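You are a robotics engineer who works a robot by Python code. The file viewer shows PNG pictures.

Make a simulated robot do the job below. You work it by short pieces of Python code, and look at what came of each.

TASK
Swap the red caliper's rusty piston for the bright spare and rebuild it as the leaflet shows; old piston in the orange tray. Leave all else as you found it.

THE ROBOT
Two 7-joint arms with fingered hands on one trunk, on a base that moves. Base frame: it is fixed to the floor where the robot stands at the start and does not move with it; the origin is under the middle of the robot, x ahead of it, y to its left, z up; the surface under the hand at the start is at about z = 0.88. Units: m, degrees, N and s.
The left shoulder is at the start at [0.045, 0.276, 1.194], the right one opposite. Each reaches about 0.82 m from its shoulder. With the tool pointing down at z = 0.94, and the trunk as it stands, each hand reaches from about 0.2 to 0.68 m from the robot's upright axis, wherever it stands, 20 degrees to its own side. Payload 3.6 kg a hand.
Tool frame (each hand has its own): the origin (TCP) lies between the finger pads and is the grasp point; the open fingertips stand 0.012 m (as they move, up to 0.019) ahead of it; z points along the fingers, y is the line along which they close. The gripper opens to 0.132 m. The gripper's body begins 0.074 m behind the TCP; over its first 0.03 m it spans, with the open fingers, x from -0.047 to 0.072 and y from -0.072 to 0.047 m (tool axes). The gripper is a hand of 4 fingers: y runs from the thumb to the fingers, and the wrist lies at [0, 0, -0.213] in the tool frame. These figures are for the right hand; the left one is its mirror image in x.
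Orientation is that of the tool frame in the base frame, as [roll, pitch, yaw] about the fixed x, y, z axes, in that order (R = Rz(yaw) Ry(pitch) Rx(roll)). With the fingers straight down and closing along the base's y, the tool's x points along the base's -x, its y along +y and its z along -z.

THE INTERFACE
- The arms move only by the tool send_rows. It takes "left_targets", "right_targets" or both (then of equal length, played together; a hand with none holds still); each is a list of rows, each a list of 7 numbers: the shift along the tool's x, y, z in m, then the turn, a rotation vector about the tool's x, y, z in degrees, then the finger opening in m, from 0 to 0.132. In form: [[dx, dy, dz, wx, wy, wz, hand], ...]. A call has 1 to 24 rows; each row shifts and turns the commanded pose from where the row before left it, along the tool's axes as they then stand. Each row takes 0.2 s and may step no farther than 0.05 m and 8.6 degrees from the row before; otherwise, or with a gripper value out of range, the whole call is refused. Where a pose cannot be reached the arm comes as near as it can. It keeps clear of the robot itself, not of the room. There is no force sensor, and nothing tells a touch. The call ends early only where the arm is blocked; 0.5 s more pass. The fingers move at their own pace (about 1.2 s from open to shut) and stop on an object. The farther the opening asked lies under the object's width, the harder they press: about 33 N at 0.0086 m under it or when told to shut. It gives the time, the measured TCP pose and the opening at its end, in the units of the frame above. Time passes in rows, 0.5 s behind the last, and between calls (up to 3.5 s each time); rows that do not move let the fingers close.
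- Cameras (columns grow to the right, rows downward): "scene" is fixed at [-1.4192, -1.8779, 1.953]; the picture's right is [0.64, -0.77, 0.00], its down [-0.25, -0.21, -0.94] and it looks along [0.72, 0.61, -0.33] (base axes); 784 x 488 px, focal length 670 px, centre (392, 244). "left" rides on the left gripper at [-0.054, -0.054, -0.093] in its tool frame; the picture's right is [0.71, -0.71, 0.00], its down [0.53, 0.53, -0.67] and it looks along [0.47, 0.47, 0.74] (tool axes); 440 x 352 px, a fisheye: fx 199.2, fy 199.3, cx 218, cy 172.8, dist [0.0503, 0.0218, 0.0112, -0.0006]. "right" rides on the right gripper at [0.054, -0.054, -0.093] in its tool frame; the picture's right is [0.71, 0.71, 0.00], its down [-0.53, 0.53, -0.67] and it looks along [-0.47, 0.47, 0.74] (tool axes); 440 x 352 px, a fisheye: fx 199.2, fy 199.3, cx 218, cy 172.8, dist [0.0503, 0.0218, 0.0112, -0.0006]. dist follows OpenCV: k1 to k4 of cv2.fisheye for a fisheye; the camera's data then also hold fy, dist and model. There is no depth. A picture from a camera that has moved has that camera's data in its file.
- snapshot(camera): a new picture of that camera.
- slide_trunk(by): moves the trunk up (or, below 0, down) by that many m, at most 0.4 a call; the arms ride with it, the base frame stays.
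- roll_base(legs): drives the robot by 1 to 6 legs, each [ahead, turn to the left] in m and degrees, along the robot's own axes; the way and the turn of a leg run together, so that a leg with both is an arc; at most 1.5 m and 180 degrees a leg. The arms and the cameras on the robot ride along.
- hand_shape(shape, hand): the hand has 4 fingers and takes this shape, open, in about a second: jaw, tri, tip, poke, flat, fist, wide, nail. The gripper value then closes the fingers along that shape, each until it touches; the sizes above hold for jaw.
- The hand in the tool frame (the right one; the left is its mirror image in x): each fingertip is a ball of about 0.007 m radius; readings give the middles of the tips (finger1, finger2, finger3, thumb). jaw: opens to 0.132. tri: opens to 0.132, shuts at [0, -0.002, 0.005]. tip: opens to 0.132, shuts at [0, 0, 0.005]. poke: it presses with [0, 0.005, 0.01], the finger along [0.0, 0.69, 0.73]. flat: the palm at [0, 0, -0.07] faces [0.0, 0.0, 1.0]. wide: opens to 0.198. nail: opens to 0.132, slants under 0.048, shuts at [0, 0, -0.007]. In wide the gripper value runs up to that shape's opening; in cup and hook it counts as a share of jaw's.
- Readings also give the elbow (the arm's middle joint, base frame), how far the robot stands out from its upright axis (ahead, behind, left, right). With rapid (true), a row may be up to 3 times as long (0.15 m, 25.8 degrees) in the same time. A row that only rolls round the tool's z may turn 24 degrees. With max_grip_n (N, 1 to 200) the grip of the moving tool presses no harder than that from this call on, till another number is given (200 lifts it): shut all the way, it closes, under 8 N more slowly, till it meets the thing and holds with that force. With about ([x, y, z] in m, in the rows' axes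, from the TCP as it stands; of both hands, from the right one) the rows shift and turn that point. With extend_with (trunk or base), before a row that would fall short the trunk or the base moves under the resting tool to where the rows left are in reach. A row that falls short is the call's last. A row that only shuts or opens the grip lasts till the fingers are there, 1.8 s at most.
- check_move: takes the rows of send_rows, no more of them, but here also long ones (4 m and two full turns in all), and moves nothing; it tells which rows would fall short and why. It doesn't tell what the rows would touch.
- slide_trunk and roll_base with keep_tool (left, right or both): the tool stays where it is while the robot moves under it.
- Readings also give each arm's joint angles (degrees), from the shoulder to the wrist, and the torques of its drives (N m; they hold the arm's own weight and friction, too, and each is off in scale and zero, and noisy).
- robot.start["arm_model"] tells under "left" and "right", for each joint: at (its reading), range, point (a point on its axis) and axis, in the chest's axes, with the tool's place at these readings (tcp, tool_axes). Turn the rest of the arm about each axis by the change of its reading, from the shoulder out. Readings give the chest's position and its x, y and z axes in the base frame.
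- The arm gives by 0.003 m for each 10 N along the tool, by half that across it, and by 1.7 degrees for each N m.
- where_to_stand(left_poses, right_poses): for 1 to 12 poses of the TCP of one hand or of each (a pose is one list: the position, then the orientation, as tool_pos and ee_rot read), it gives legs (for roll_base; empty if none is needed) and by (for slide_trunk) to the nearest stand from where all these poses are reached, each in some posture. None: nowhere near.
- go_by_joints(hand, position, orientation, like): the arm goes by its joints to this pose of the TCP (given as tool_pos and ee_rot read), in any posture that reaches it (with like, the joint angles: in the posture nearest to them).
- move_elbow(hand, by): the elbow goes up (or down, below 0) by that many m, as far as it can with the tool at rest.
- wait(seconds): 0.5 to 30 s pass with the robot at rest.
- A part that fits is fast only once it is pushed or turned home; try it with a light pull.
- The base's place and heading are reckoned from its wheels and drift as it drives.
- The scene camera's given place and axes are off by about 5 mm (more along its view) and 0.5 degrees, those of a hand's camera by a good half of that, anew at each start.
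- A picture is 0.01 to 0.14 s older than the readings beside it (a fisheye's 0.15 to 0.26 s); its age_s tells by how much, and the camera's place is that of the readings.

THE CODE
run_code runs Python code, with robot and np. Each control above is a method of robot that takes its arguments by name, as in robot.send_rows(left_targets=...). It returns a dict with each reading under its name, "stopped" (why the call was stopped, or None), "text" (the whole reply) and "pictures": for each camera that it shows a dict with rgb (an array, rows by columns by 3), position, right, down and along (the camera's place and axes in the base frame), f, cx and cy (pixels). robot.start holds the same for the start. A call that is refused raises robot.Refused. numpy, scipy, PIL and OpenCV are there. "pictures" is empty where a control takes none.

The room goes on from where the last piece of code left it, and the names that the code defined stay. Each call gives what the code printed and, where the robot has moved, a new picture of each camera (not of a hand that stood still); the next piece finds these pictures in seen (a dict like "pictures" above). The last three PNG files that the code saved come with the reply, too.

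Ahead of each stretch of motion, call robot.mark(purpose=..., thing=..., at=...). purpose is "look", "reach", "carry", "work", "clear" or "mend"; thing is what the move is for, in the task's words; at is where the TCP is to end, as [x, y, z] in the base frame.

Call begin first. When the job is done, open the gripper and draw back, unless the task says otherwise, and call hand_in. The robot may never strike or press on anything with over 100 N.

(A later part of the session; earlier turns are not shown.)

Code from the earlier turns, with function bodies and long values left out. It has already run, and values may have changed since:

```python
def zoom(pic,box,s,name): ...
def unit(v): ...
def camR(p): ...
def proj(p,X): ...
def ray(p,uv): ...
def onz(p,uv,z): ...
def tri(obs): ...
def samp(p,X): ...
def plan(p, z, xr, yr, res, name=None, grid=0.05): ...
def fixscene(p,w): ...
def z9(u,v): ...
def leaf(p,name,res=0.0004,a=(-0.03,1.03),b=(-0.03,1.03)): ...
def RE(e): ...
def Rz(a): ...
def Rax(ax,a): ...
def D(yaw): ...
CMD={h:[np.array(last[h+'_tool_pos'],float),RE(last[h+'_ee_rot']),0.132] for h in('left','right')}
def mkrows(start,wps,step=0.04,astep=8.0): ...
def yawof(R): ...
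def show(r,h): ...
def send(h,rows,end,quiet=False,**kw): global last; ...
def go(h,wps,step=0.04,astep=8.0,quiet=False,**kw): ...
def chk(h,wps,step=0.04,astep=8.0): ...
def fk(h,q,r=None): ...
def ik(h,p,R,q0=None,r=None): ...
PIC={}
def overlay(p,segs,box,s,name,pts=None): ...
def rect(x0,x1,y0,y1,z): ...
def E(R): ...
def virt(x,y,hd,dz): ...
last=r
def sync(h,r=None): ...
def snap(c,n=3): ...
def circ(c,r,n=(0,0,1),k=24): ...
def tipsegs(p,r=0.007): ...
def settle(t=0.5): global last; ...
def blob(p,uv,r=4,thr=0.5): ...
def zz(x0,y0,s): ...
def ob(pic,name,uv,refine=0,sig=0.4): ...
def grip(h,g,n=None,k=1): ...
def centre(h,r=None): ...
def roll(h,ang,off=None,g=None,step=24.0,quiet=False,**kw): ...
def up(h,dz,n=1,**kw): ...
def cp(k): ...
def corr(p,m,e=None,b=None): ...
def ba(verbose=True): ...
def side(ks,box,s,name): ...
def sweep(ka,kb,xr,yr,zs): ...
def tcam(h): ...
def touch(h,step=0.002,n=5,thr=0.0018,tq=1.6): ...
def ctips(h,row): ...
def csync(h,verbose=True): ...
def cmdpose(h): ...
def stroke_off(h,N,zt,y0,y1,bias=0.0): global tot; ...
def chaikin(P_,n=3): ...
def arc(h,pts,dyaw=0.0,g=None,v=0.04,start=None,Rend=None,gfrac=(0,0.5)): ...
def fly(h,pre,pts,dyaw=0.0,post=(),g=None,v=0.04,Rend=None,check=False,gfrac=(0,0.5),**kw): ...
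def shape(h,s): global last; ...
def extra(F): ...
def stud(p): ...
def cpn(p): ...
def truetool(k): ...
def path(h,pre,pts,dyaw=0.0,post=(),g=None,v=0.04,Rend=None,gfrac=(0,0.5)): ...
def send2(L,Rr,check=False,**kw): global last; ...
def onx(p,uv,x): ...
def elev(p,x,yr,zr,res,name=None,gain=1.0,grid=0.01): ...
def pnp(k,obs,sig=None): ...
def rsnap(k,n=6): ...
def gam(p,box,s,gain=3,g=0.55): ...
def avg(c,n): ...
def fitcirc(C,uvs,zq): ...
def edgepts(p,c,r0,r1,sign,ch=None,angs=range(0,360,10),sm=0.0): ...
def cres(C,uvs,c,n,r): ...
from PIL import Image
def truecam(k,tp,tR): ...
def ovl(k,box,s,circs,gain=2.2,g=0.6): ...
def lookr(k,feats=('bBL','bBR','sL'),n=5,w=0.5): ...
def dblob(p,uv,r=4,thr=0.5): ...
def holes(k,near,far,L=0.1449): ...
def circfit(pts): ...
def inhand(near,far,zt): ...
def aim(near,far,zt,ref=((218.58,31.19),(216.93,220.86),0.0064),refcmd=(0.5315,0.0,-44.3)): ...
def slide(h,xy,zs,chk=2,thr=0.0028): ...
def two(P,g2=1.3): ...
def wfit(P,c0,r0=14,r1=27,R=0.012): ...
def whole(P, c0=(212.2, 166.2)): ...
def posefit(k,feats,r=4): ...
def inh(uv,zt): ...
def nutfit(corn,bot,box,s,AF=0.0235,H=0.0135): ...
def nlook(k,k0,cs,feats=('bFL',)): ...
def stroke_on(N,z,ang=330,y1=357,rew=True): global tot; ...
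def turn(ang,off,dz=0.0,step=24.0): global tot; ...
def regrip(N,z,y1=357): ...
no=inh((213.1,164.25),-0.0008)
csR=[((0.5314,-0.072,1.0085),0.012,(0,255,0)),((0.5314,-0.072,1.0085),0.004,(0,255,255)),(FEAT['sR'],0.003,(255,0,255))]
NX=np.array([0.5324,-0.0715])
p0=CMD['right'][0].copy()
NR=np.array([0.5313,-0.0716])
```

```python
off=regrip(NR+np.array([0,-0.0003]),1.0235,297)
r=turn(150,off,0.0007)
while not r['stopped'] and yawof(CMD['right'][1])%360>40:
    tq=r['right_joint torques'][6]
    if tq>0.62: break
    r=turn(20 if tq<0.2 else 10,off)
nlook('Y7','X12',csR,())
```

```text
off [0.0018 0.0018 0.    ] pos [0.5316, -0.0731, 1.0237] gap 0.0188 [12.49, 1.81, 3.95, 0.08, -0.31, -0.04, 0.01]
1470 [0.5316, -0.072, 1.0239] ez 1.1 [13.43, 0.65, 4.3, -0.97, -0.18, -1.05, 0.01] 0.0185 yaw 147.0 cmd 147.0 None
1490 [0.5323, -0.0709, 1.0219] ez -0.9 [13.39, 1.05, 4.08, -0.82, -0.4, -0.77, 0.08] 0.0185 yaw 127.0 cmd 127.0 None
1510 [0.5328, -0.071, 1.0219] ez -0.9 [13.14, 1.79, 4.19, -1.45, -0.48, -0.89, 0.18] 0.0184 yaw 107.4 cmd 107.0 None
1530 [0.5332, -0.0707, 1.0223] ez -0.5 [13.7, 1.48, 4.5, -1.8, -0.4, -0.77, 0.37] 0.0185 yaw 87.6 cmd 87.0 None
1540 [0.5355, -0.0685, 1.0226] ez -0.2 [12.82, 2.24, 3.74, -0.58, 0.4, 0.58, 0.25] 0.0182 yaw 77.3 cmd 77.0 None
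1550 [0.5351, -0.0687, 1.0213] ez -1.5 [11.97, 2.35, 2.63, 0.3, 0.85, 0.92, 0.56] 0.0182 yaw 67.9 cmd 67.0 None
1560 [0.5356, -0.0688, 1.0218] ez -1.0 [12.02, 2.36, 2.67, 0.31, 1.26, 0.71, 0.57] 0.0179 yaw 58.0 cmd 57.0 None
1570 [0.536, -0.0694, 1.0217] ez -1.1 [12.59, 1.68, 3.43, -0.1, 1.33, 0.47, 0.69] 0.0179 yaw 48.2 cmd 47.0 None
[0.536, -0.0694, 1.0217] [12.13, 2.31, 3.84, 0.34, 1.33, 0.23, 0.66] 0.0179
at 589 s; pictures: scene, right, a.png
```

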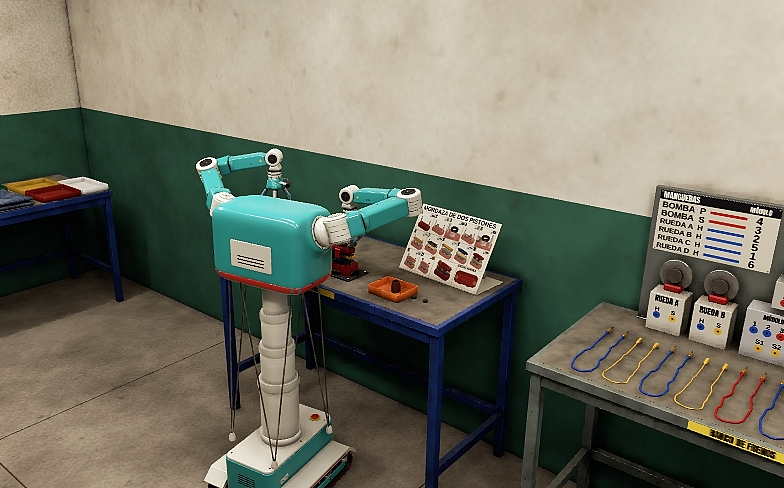

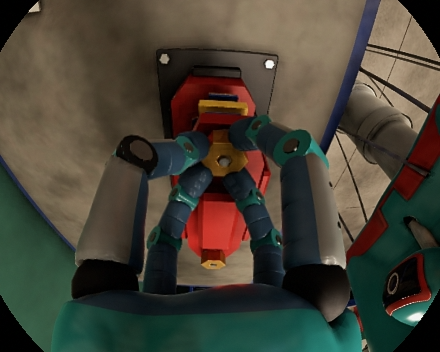

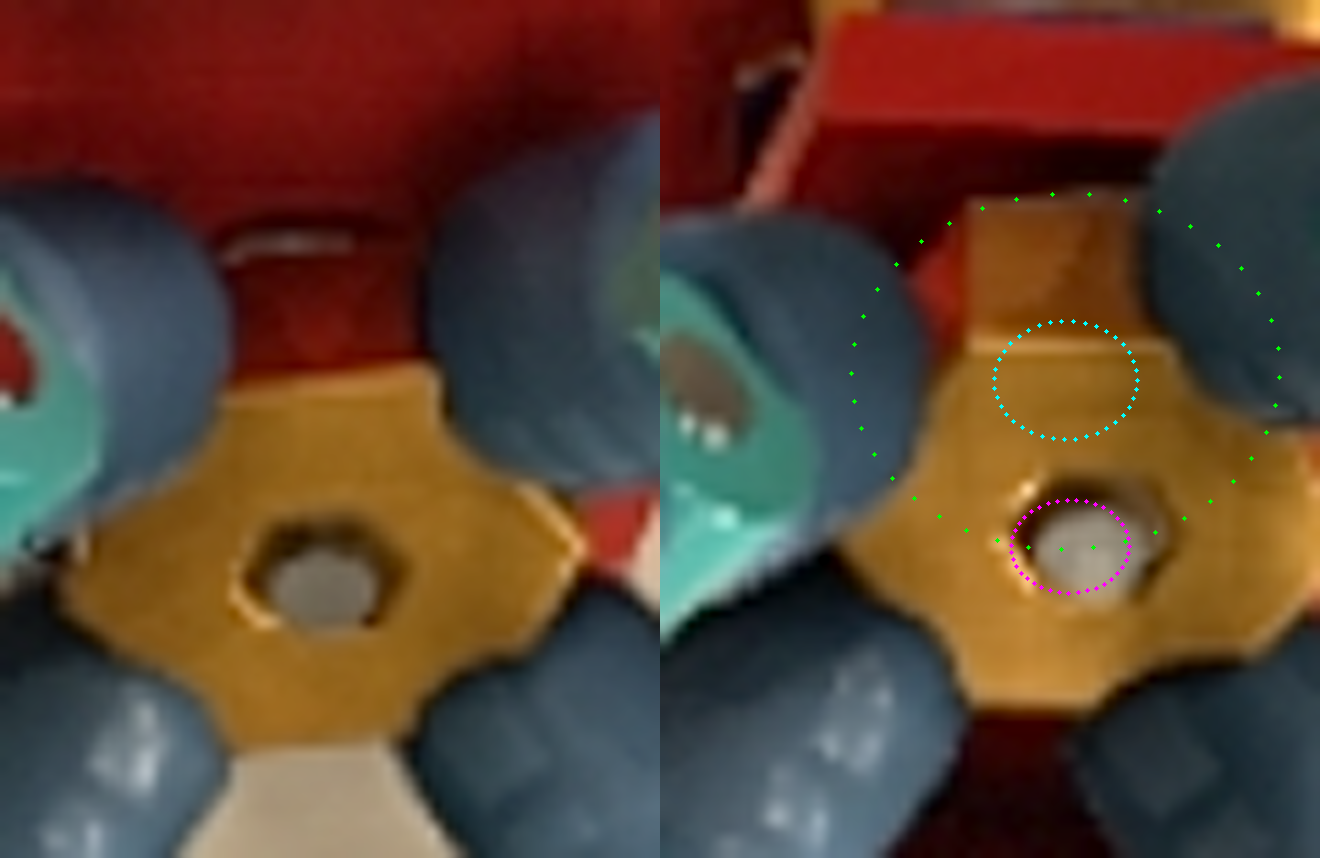

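```python
print(CMD['right'][0])
robot.mark(purpose="clear", thing="nut", at=[0.5313,-0.072,1.06])
go('right',[(np.array([0.533,-0.0708,1.0235]),None,0.036,1),(np.array([0.5313,-0.072,1.0245]),None,0.036,1),(None,None,0.036,1)])
settle(0.5)
PIC['Y8']=P=snap('right',5)
Image.fromarray(np.hstack([gam(PIC[k],(183,125,247,195),11,1.6,0.8) for k in ('Y8','c3')])).save('a.png')
print(yawof(P['tR']),yawof(PIC['c3']['tR']))
```

```text
[ 0.53472318 -0.06932045  1.0228    ]
right t 589.7 stop None pos [0.5314, -0.0742, 1.0244] err mm [ 0.1 -2.2 -0.1] rot [-179.8, 0.1, -133.0] yaw 47.0 gap 0.0393 
   q [91.7, 54.3, -73.4, 126.8, -79.8, 86.2, 144.5] tq [11.87, 2.5, 4.28, -0.63, 0.07, 0.09, -0.09] 
   tips [[0.0252, -0.0003, 0.0061], [-0.0001, 0.0264, 0.005], [-0.0248, -0.0006, 0.0039], [0.0005, -0.0257, 0.0048]]
46.99965093290907 45.000000000000014
at 590 s; pictures: scene, right, a.png
```

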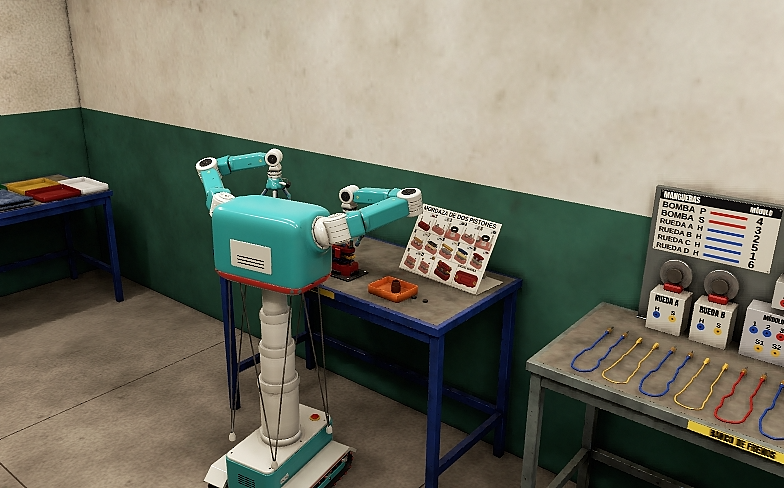

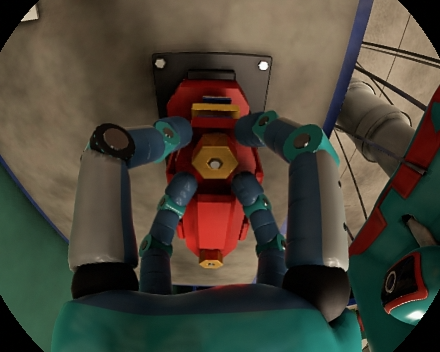

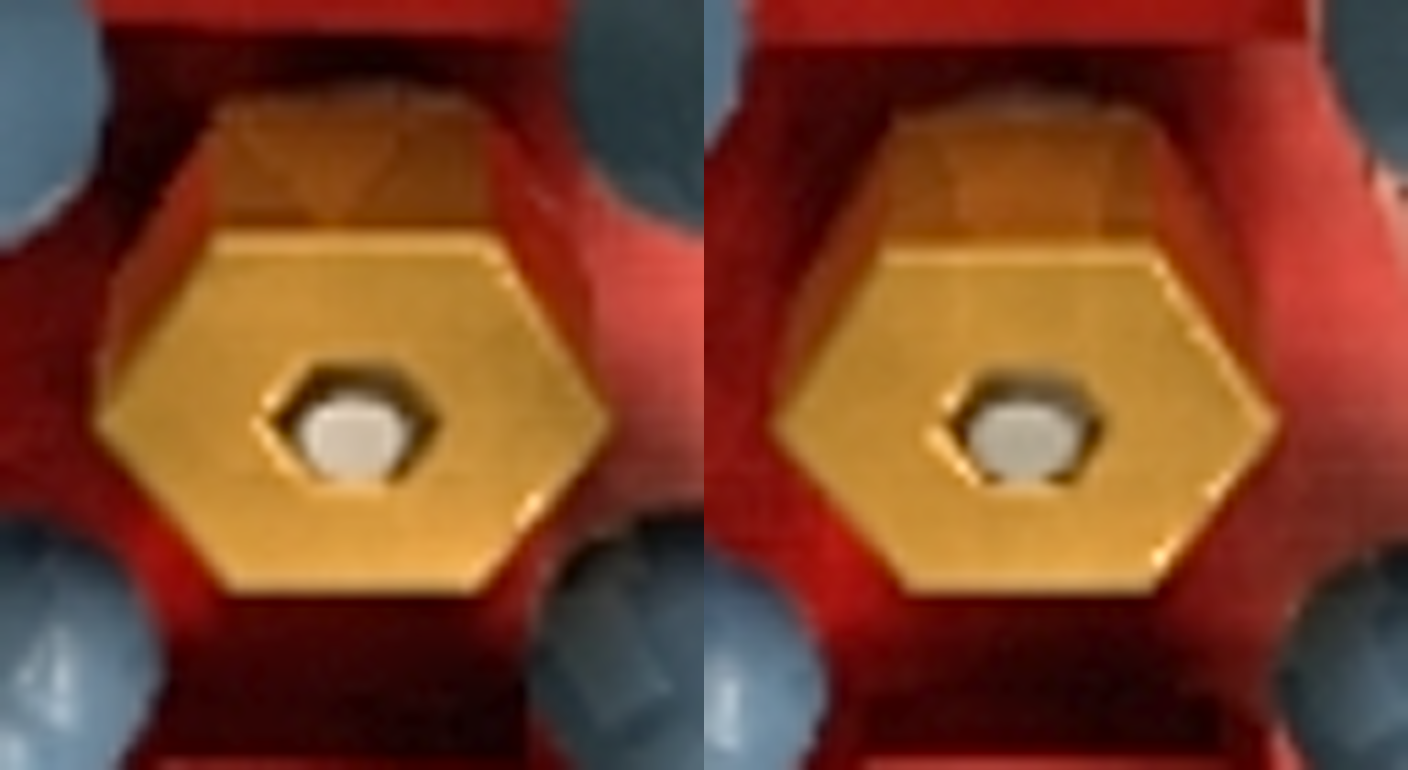

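```python
robot.mark(purpose="clear", thing="red caliper", at=[0.51,-0.24,1.11])
fly('right',[(np.array([0.5313,-0.072,1.045]),None,0.038,1)],[(0.5313,-0.075,1.09),(0.52,-0.16,1.11),(0.51,-0.24,1.11)],0,g=0.09,v=0.045,gfrac=(0.2,0.7))
settle(1.0)
PIC['Z0']=P=snap('right',5)
zoom(P,(60,0,380,300),3.2,'a.png')
ps=snap('scene',6); s0=robot.start['pictures']['scene']
zoom(ps,(320,195,500,315),6,'b.png'); zoom(s0,(320,195,500,315),6,'c.png')
```

```text
right t 592.1 stop None pos [0.5105, -0.2415, 1.1091] err mm [ 0.5 -1.5 -0.9] rot [-179.7, 0.1, -132.8] yaw 47.2 gap 0.0887 
   q [90.2, 93.5, -60.4, 137.5, -61.2, 93.5, 119.7] tq [7.76, 0.38, 2.62, -2.04, -0.13, 0.15, 0.02] 
   tips [[0.0503, 0.0, 0.0059], [0.0, 0.0518, 0.0049], [-0.0508, -0.0004, 0.0055], [0.0007, -0.0516, 0.0048]]
at 593 s; pictures: scene, right, a.png, b.png, c.png
```

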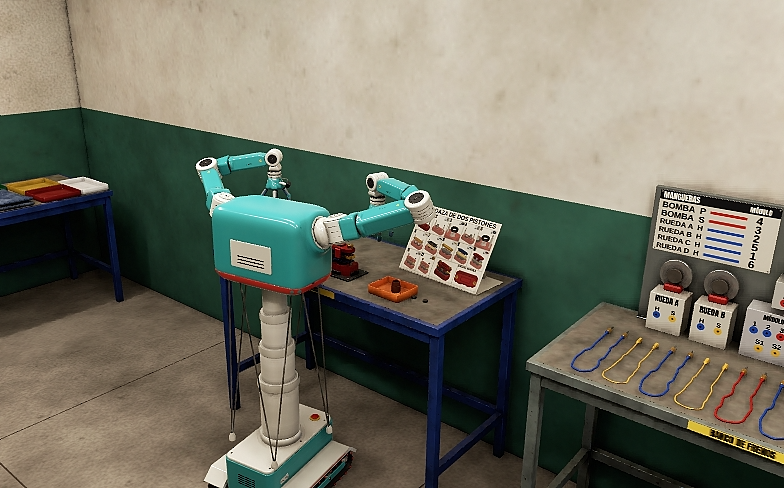

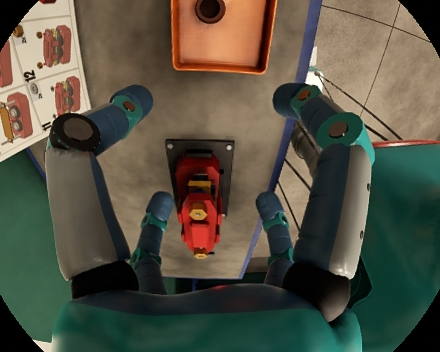

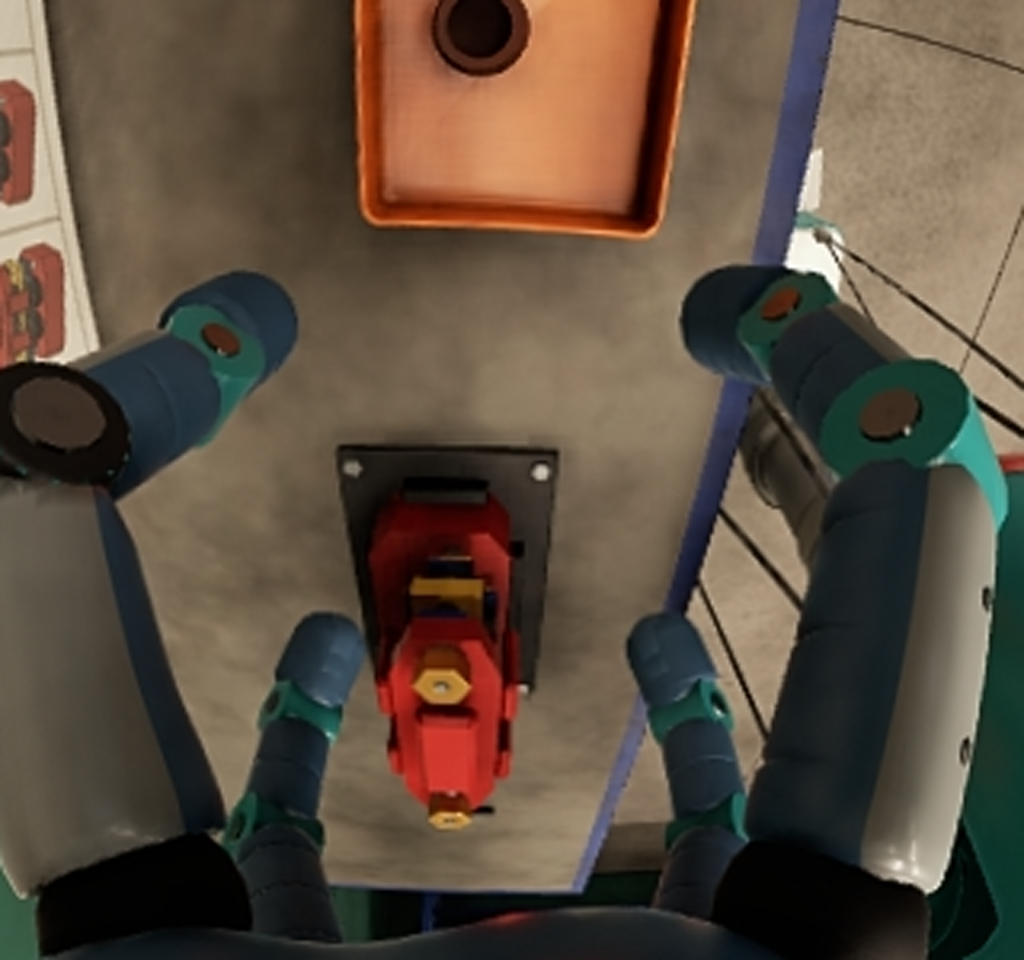

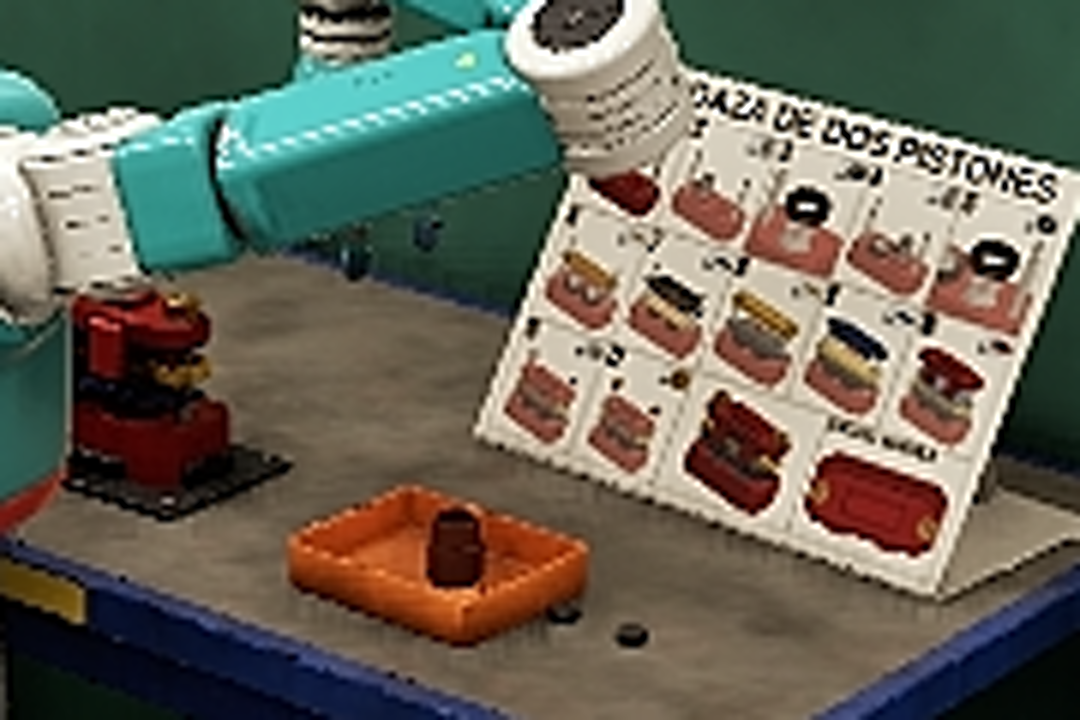

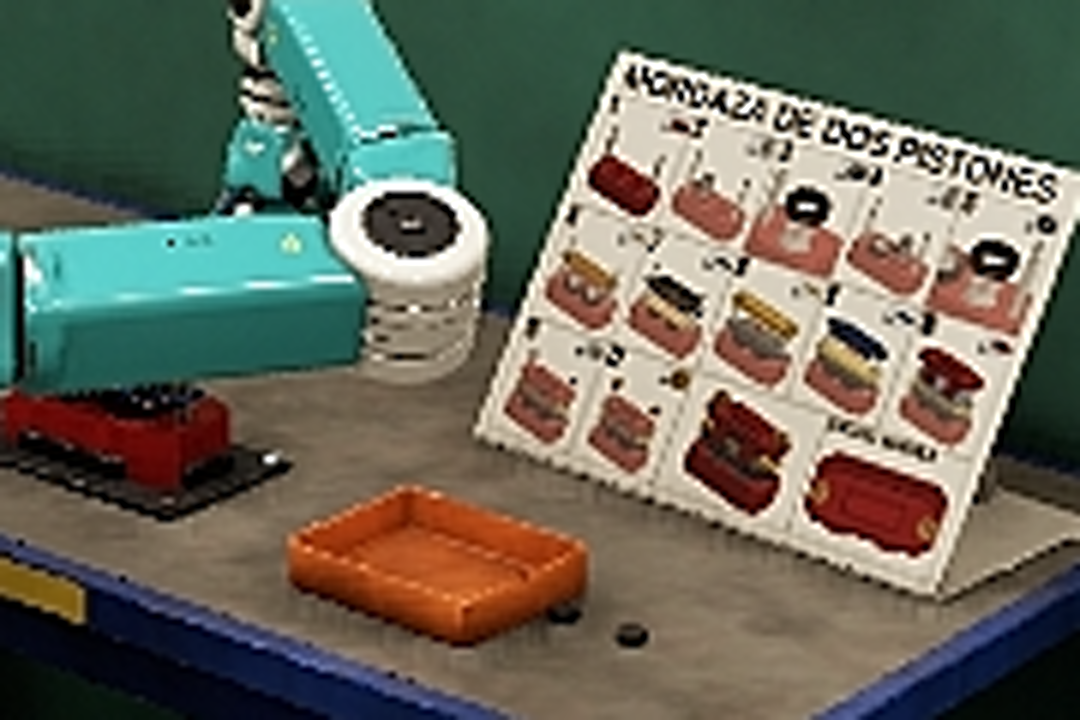

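Request:
hand_in()

```text
Handed in.
```

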